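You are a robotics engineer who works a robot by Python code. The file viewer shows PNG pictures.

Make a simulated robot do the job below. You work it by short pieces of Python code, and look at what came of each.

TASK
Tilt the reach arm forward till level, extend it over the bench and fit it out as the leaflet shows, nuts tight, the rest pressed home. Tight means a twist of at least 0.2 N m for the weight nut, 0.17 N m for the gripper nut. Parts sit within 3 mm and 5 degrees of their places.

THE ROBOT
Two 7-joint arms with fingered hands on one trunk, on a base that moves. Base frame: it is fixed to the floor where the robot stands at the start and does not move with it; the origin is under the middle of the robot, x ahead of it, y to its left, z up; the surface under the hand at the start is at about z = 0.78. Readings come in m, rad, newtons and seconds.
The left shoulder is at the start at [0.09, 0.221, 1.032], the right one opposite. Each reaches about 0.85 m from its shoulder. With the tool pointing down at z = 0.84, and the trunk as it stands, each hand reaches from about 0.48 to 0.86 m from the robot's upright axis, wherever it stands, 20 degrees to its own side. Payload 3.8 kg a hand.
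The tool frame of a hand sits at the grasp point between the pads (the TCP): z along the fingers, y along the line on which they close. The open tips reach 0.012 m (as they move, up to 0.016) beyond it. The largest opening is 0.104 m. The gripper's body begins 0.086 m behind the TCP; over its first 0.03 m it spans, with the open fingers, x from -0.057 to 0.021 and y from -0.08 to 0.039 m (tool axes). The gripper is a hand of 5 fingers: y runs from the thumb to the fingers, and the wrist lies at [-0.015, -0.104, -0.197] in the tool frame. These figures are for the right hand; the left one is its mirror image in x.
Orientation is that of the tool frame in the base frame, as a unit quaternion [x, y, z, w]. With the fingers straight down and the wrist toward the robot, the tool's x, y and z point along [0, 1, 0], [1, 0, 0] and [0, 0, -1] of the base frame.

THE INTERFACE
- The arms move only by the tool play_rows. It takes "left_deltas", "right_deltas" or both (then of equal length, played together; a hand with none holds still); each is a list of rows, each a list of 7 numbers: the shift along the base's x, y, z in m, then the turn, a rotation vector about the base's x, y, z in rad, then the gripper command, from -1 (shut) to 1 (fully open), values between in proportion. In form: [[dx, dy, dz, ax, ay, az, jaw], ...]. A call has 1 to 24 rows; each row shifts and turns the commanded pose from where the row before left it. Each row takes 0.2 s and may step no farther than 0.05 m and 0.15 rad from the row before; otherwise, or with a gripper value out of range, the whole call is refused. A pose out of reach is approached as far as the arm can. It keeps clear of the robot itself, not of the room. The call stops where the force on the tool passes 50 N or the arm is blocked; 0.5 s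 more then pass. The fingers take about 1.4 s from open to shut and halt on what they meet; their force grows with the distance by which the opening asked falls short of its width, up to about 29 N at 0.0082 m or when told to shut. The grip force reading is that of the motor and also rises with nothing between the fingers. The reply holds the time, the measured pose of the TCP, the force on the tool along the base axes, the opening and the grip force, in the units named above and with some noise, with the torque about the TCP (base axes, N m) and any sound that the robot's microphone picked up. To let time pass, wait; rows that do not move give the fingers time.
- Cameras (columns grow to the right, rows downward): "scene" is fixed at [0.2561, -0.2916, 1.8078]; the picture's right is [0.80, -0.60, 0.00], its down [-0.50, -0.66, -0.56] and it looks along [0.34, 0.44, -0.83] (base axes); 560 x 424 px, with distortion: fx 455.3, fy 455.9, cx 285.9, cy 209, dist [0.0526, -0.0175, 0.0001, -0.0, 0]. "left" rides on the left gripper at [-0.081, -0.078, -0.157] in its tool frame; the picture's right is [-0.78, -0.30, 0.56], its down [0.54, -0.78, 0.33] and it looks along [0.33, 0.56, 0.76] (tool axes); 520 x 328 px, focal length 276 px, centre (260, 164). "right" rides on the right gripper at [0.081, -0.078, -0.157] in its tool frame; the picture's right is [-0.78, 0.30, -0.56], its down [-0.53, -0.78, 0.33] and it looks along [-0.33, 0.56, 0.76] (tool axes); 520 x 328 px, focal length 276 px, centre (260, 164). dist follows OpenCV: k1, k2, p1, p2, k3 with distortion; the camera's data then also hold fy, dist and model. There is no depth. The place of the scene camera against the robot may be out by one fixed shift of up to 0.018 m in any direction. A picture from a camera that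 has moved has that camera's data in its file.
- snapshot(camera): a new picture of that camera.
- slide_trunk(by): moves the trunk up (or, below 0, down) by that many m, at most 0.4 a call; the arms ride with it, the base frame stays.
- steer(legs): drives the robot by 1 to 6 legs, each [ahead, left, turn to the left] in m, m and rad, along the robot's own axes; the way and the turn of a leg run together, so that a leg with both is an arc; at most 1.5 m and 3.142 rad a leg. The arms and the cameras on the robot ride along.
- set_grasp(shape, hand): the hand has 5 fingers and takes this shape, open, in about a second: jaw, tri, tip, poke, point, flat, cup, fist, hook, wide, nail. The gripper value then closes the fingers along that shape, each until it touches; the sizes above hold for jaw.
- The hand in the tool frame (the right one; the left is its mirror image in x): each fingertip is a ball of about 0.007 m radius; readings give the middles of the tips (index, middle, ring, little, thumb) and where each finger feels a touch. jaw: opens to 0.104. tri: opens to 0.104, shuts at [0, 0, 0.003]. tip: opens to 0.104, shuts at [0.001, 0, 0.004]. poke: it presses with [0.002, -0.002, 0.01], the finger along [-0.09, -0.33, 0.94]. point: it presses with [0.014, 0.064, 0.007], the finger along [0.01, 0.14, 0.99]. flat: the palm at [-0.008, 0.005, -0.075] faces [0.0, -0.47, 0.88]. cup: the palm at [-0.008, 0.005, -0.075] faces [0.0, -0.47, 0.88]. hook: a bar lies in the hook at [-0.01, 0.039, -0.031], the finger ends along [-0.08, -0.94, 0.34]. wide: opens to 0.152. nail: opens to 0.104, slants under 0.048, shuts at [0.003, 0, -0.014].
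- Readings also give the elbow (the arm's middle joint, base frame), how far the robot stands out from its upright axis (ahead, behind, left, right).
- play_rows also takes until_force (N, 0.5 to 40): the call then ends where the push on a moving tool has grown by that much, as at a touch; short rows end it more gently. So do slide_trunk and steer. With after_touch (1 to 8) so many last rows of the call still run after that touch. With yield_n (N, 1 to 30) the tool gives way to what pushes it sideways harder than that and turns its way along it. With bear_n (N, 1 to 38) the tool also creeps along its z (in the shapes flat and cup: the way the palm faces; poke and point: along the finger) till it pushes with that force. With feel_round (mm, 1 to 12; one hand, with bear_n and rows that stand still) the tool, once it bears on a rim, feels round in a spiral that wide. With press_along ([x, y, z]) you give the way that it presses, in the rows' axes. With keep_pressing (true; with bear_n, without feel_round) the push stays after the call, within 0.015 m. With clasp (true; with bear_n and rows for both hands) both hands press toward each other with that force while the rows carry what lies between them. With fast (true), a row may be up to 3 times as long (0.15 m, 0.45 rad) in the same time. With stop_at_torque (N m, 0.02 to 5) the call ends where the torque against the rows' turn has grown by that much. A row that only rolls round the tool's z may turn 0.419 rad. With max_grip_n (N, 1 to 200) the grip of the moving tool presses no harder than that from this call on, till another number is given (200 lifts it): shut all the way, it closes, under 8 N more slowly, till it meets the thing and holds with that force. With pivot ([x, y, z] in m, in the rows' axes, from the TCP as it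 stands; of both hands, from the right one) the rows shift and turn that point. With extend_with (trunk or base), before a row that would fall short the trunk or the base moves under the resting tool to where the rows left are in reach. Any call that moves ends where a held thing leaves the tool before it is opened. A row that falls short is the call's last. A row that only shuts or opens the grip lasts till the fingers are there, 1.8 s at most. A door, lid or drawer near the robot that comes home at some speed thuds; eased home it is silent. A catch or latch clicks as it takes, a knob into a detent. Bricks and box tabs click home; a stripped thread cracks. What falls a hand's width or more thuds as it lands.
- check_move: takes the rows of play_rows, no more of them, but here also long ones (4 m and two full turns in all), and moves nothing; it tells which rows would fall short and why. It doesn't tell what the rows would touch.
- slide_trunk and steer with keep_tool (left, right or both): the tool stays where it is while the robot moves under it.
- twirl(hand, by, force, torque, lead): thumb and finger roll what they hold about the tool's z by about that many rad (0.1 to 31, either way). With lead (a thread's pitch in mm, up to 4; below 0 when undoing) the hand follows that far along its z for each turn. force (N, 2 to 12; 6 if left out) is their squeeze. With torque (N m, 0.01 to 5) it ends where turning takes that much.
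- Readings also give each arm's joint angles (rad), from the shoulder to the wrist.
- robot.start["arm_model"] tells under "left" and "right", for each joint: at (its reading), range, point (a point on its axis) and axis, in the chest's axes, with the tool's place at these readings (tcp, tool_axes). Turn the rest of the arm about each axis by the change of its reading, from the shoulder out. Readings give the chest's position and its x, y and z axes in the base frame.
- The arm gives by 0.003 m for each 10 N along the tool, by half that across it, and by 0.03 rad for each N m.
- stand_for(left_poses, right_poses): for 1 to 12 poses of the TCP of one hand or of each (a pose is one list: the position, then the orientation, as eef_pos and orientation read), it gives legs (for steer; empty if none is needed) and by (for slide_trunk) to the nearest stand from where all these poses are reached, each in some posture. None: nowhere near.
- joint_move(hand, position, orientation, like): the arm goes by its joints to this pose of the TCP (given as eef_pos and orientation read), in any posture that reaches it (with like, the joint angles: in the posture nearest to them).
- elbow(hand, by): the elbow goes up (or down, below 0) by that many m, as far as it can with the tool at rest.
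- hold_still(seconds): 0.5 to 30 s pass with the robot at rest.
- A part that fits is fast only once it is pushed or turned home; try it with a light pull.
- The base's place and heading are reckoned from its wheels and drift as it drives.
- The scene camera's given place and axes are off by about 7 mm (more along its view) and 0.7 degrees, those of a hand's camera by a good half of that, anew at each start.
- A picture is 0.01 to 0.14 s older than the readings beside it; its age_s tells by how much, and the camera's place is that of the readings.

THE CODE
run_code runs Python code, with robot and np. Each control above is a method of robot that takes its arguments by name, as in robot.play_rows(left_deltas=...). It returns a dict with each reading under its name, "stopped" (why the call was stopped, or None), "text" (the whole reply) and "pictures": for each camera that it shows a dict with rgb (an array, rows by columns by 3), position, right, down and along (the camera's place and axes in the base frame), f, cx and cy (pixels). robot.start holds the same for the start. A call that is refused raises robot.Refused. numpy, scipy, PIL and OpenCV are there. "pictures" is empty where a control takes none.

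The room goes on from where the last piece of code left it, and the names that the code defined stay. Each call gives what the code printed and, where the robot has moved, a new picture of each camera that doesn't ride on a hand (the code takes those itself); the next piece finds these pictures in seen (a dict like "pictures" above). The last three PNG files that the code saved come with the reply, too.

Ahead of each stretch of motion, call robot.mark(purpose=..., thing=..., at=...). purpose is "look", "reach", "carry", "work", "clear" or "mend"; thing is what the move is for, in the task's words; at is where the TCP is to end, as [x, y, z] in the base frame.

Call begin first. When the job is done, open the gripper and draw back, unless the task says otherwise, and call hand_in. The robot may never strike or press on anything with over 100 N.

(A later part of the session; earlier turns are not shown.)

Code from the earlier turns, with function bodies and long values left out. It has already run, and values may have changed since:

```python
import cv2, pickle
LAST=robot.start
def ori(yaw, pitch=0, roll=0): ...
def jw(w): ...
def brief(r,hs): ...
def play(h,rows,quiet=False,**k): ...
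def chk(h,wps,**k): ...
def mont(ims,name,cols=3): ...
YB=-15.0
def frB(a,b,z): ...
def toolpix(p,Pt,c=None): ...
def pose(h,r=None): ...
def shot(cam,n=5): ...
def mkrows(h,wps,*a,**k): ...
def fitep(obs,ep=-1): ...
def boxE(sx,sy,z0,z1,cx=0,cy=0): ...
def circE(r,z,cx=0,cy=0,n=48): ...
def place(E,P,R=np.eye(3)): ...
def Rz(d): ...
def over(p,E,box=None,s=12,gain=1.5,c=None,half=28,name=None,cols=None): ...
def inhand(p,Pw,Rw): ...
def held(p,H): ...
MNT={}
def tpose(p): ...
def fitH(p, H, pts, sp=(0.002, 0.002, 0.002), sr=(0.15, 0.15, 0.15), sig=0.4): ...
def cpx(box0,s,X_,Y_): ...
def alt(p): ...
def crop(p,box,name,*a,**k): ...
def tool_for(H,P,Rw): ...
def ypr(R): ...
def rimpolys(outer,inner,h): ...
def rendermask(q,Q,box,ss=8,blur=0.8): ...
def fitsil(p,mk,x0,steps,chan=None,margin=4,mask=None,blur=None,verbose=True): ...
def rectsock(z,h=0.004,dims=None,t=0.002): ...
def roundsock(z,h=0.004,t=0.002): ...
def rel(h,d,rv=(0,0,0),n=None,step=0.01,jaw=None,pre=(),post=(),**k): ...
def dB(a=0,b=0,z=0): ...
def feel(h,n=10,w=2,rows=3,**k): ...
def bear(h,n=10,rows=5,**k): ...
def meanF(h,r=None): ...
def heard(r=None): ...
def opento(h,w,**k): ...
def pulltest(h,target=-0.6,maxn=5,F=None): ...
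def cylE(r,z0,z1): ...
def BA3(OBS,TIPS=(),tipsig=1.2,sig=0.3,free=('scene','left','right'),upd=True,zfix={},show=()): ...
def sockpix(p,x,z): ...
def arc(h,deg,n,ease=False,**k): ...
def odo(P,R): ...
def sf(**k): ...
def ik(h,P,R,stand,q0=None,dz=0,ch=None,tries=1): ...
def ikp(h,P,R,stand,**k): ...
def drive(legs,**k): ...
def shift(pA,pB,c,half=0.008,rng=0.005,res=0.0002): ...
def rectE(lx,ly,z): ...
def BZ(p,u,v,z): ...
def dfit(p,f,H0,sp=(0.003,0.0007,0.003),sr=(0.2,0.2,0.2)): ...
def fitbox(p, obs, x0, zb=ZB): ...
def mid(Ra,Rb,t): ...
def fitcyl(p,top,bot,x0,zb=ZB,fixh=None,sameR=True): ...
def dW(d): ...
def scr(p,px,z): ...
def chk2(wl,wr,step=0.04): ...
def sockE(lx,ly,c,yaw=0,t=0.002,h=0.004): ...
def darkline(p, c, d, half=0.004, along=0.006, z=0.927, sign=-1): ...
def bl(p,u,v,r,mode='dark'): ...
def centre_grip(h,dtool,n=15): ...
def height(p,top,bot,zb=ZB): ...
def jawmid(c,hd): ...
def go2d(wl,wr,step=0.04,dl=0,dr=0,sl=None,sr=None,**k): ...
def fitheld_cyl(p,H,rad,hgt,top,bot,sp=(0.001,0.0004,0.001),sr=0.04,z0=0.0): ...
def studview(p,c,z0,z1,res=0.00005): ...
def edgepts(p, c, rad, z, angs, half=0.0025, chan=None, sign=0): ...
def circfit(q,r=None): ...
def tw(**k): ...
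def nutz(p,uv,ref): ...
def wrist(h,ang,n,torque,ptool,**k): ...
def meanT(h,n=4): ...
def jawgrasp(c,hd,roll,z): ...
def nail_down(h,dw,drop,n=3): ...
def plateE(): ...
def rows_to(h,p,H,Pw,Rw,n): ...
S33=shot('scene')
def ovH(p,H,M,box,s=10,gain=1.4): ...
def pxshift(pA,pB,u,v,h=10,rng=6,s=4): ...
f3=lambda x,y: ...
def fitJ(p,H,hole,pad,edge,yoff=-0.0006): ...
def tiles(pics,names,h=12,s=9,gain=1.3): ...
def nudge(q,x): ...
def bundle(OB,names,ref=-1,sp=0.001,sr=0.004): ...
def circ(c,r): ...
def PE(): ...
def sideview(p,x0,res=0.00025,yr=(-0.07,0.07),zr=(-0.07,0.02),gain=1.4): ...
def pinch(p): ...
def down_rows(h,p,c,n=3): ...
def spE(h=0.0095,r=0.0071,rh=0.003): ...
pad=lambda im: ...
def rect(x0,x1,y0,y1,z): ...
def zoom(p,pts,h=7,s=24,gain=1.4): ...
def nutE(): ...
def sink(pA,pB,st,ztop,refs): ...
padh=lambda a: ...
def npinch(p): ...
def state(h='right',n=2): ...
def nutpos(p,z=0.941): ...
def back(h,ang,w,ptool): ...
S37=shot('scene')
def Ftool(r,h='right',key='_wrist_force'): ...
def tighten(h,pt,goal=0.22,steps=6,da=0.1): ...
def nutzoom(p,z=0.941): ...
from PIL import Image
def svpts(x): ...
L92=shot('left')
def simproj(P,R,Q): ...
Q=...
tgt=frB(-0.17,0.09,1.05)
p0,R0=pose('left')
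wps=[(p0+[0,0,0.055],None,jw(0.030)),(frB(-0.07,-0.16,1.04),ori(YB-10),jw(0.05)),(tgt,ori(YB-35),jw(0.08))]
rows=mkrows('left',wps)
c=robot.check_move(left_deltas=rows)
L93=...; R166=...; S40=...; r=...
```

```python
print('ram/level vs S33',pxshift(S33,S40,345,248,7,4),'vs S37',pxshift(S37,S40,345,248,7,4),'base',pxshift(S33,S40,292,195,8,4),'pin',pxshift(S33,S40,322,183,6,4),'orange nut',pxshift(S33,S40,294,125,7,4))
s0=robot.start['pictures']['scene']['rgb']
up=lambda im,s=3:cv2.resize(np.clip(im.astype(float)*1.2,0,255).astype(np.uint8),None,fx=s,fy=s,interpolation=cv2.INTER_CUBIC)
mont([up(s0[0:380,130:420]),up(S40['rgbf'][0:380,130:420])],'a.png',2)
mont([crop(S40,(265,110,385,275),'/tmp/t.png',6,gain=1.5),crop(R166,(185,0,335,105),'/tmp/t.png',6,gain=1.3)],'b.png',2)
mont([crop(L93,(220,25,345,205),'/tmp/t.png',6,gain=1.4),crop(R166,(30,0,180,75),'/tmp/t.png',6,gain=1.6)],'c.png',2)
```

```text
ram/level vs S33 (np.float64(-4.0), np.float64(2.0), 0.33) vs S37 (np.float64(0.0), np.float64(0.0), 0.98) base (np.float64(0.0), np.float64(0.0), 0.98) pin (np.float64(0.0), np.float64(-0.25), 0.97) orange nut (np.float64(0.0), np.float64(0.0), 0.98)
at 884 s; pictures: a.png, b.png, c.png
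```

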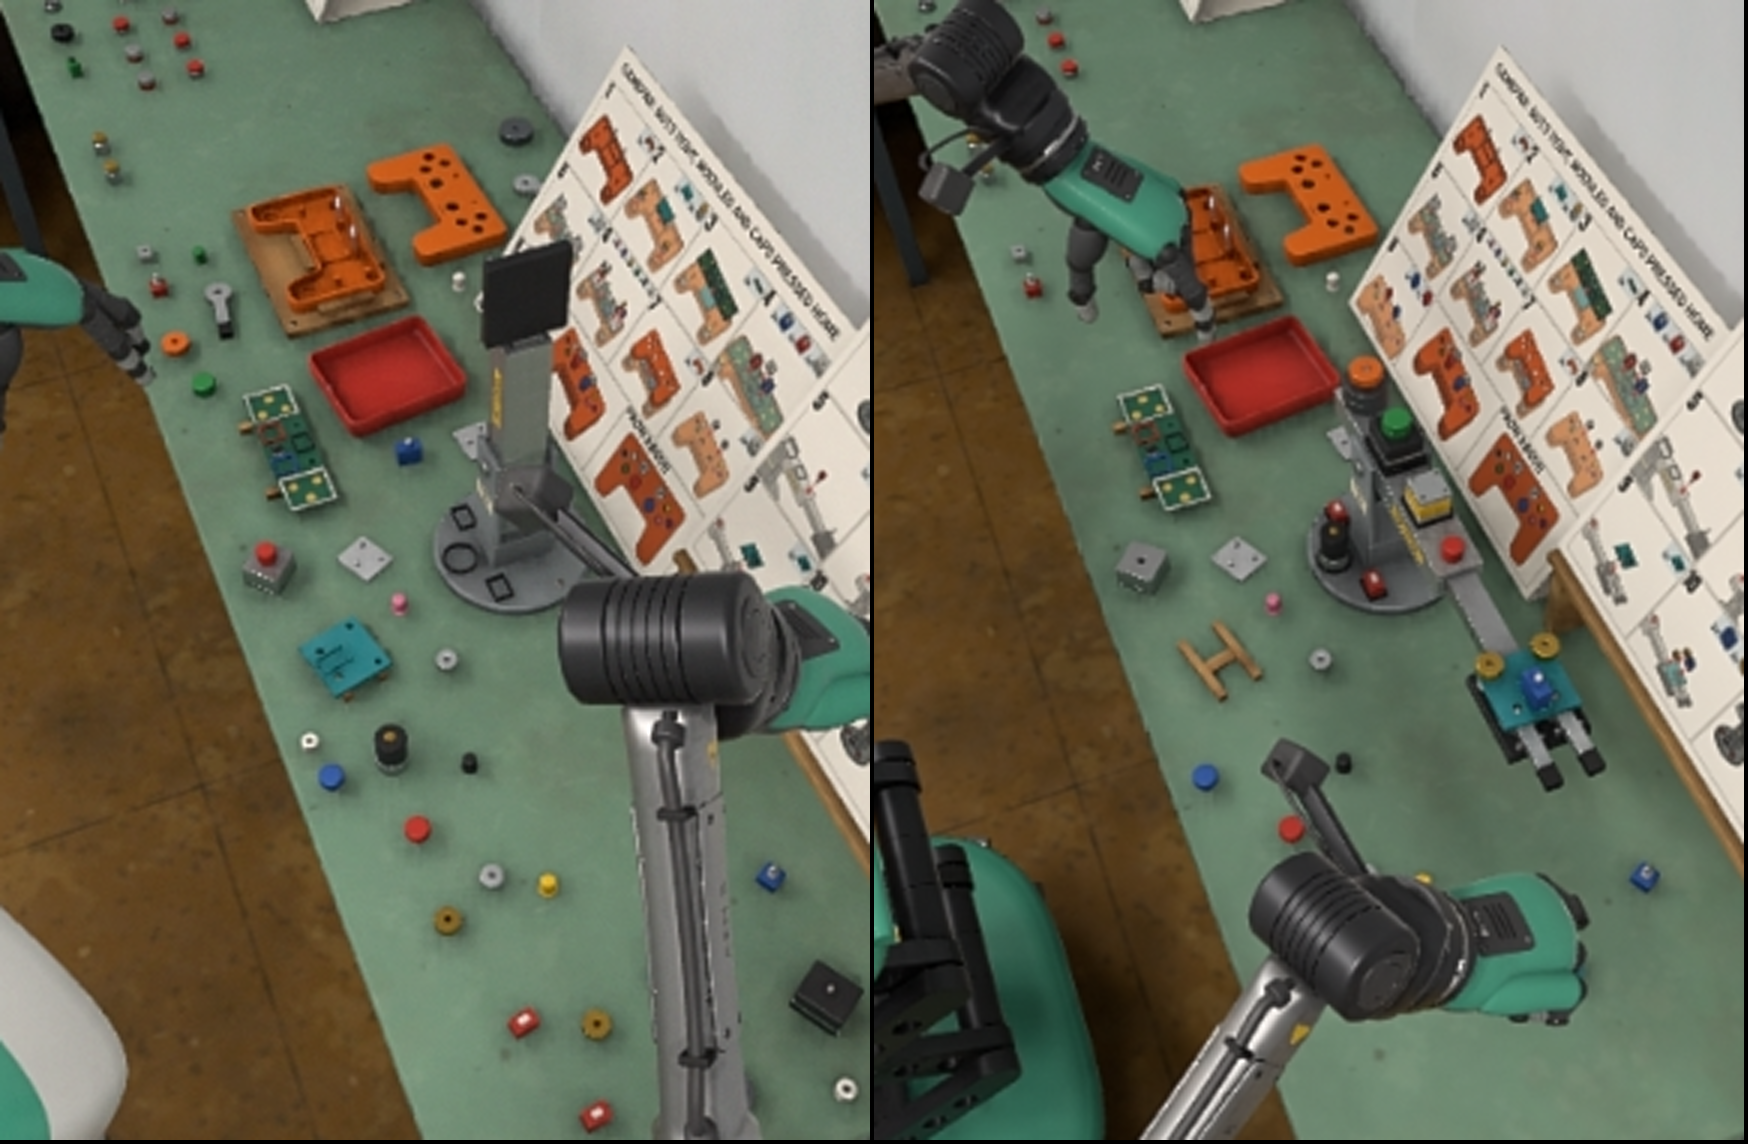

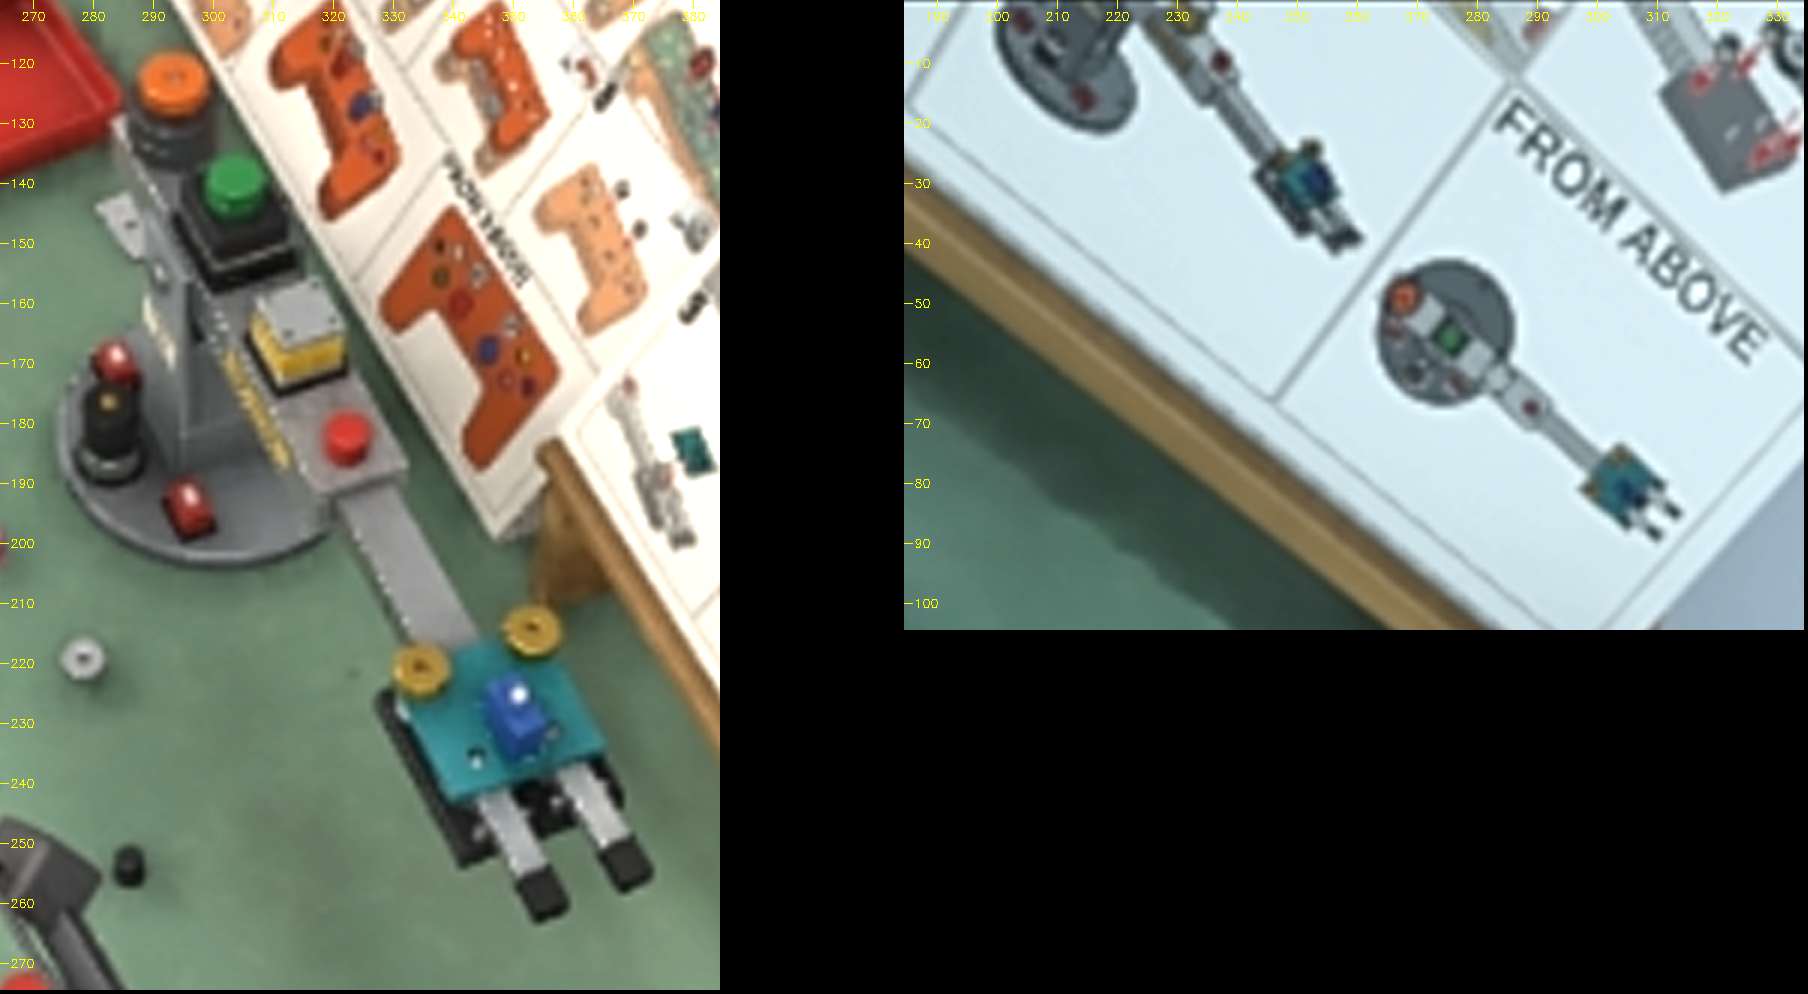

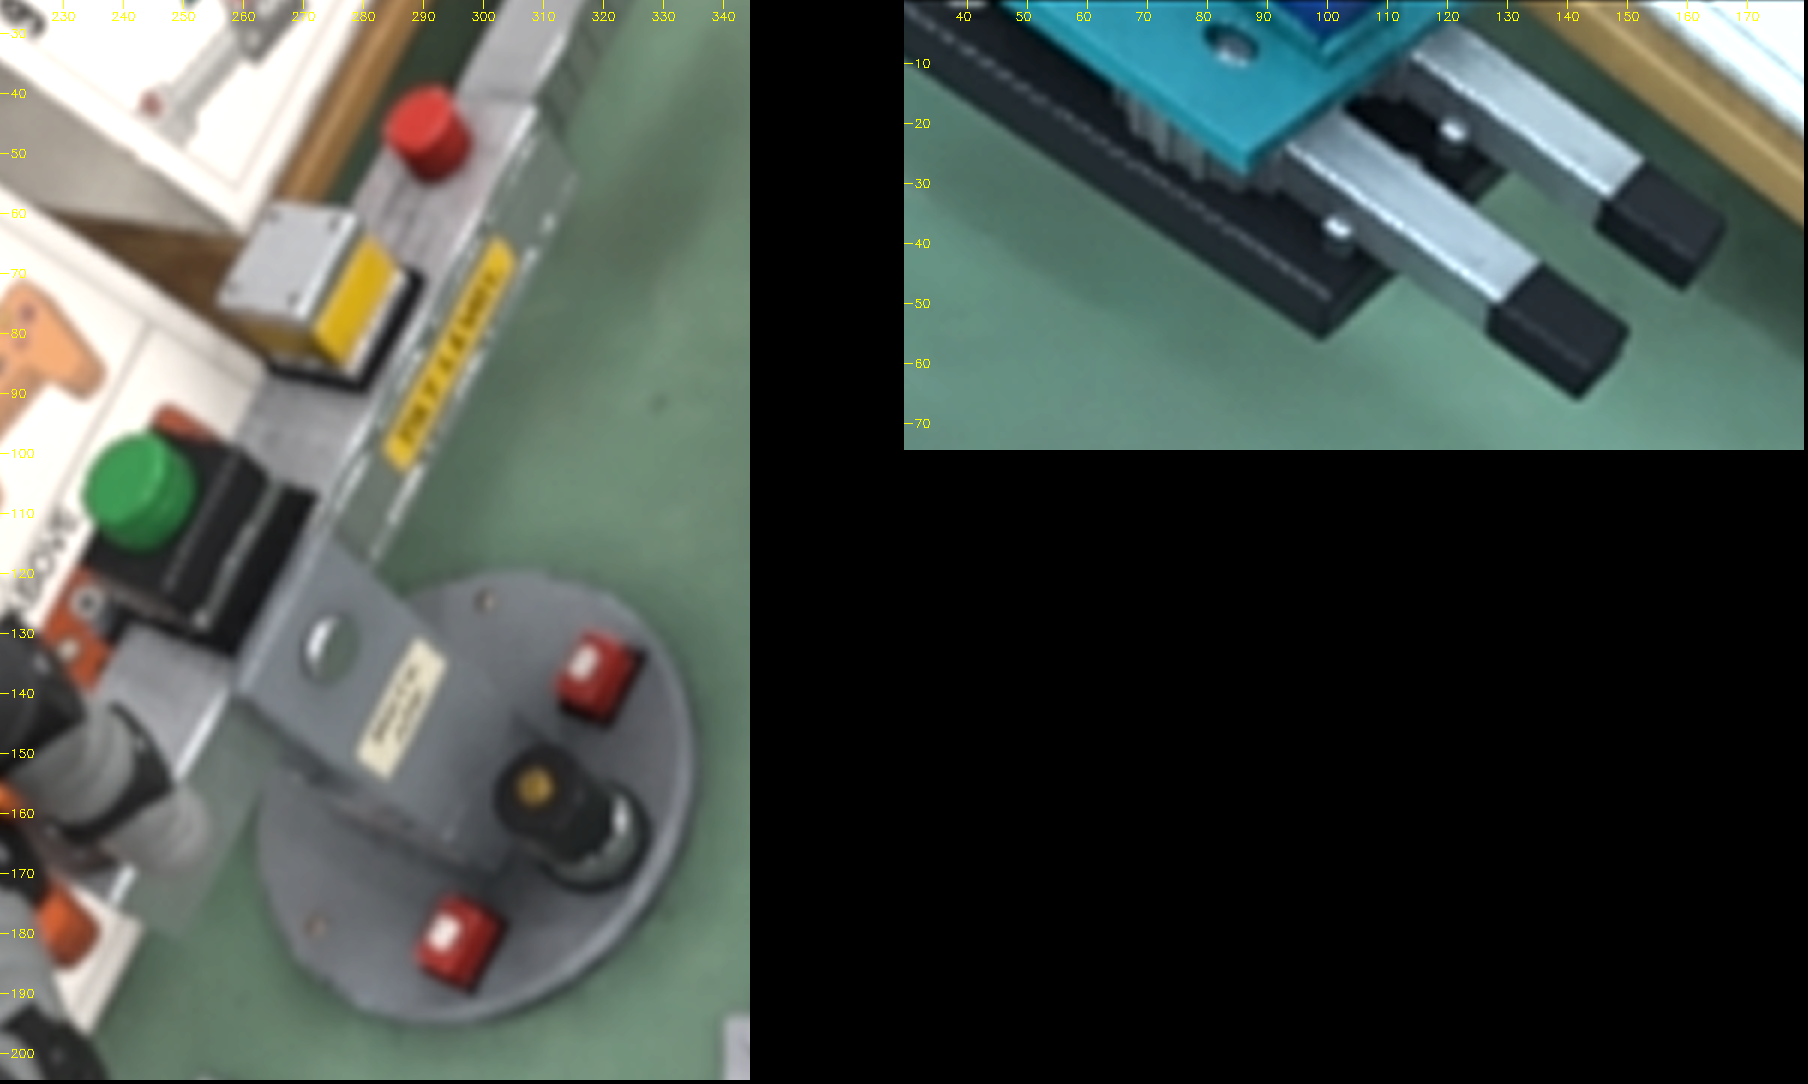

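```python
b3=(320,205,380,270)
mont([crop(S,b3,'/tmp/t.png',9,gain=1.8) for S in (S33,S37,S40)],'a.png',3)
print(pxshift(S33,S40,339,250,4,3),pxshift(S33,S40,329,227,4,3))
brief(LAST,['left','right'])
```

```text
(np.float64(0.0), np.float64(0.0), 0.99) (np.float64(-1.75), np.float64(0.25), 0.78)
left p [0.6181 0.423  1.0499] F [-0.4, -0.2, -0.2] T [0.01, -0.02, 0.02] w 0.0816 gf 0.1 q [2.087, 1.154, -1.14, 2.061, 1.737, -1.477, 0.379]
right p [ 0.5038 -0.1266  0.9981] F [0.1, 0.3, -0.3] T [0.01, -0.02, -0.01] w 0.0306 gf 0.2 q [2.361, 1.527, -1.592, 1.97, 1.506, -1.421, 0.442]
stopped: None | time_s: 884.4 | left joints allow a turn about the tool's z of: [2.269, -2.967]
at 884 s; pictures: a.png
```

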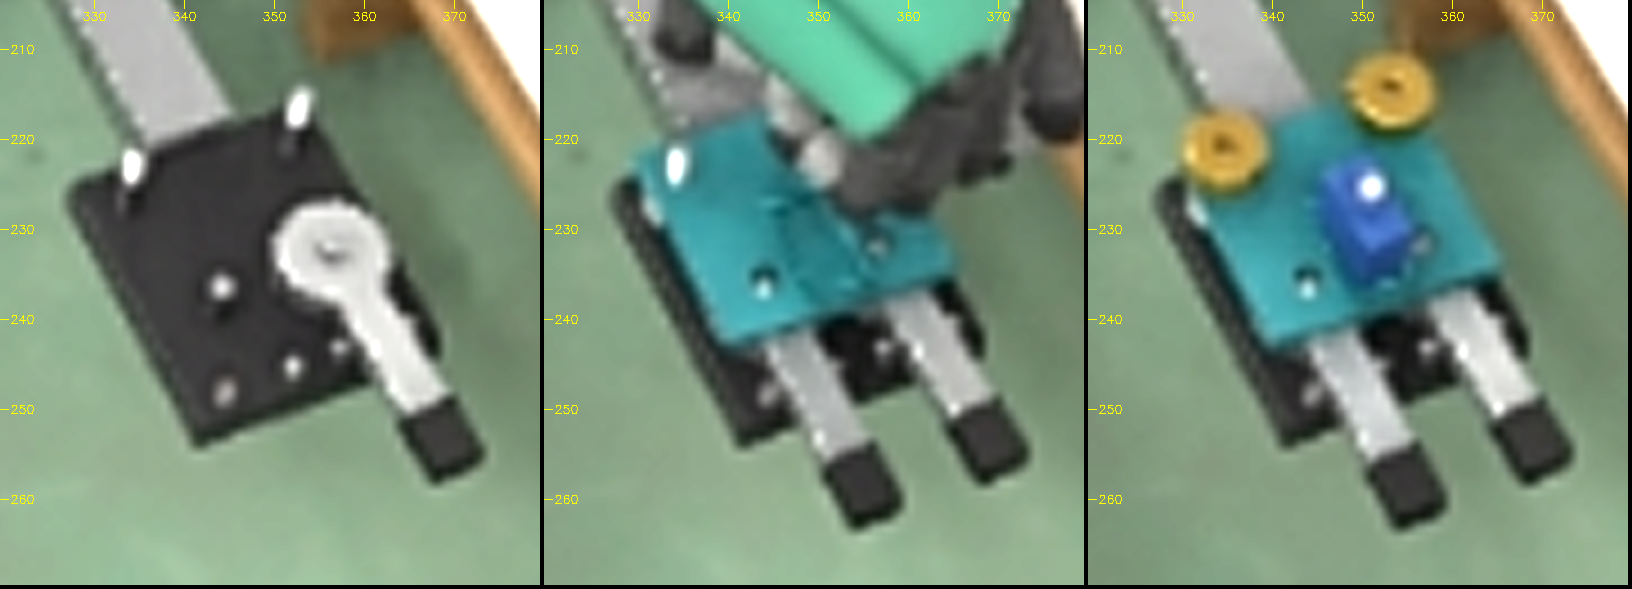

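Request:
hand_in()

```text
Handed in.
```

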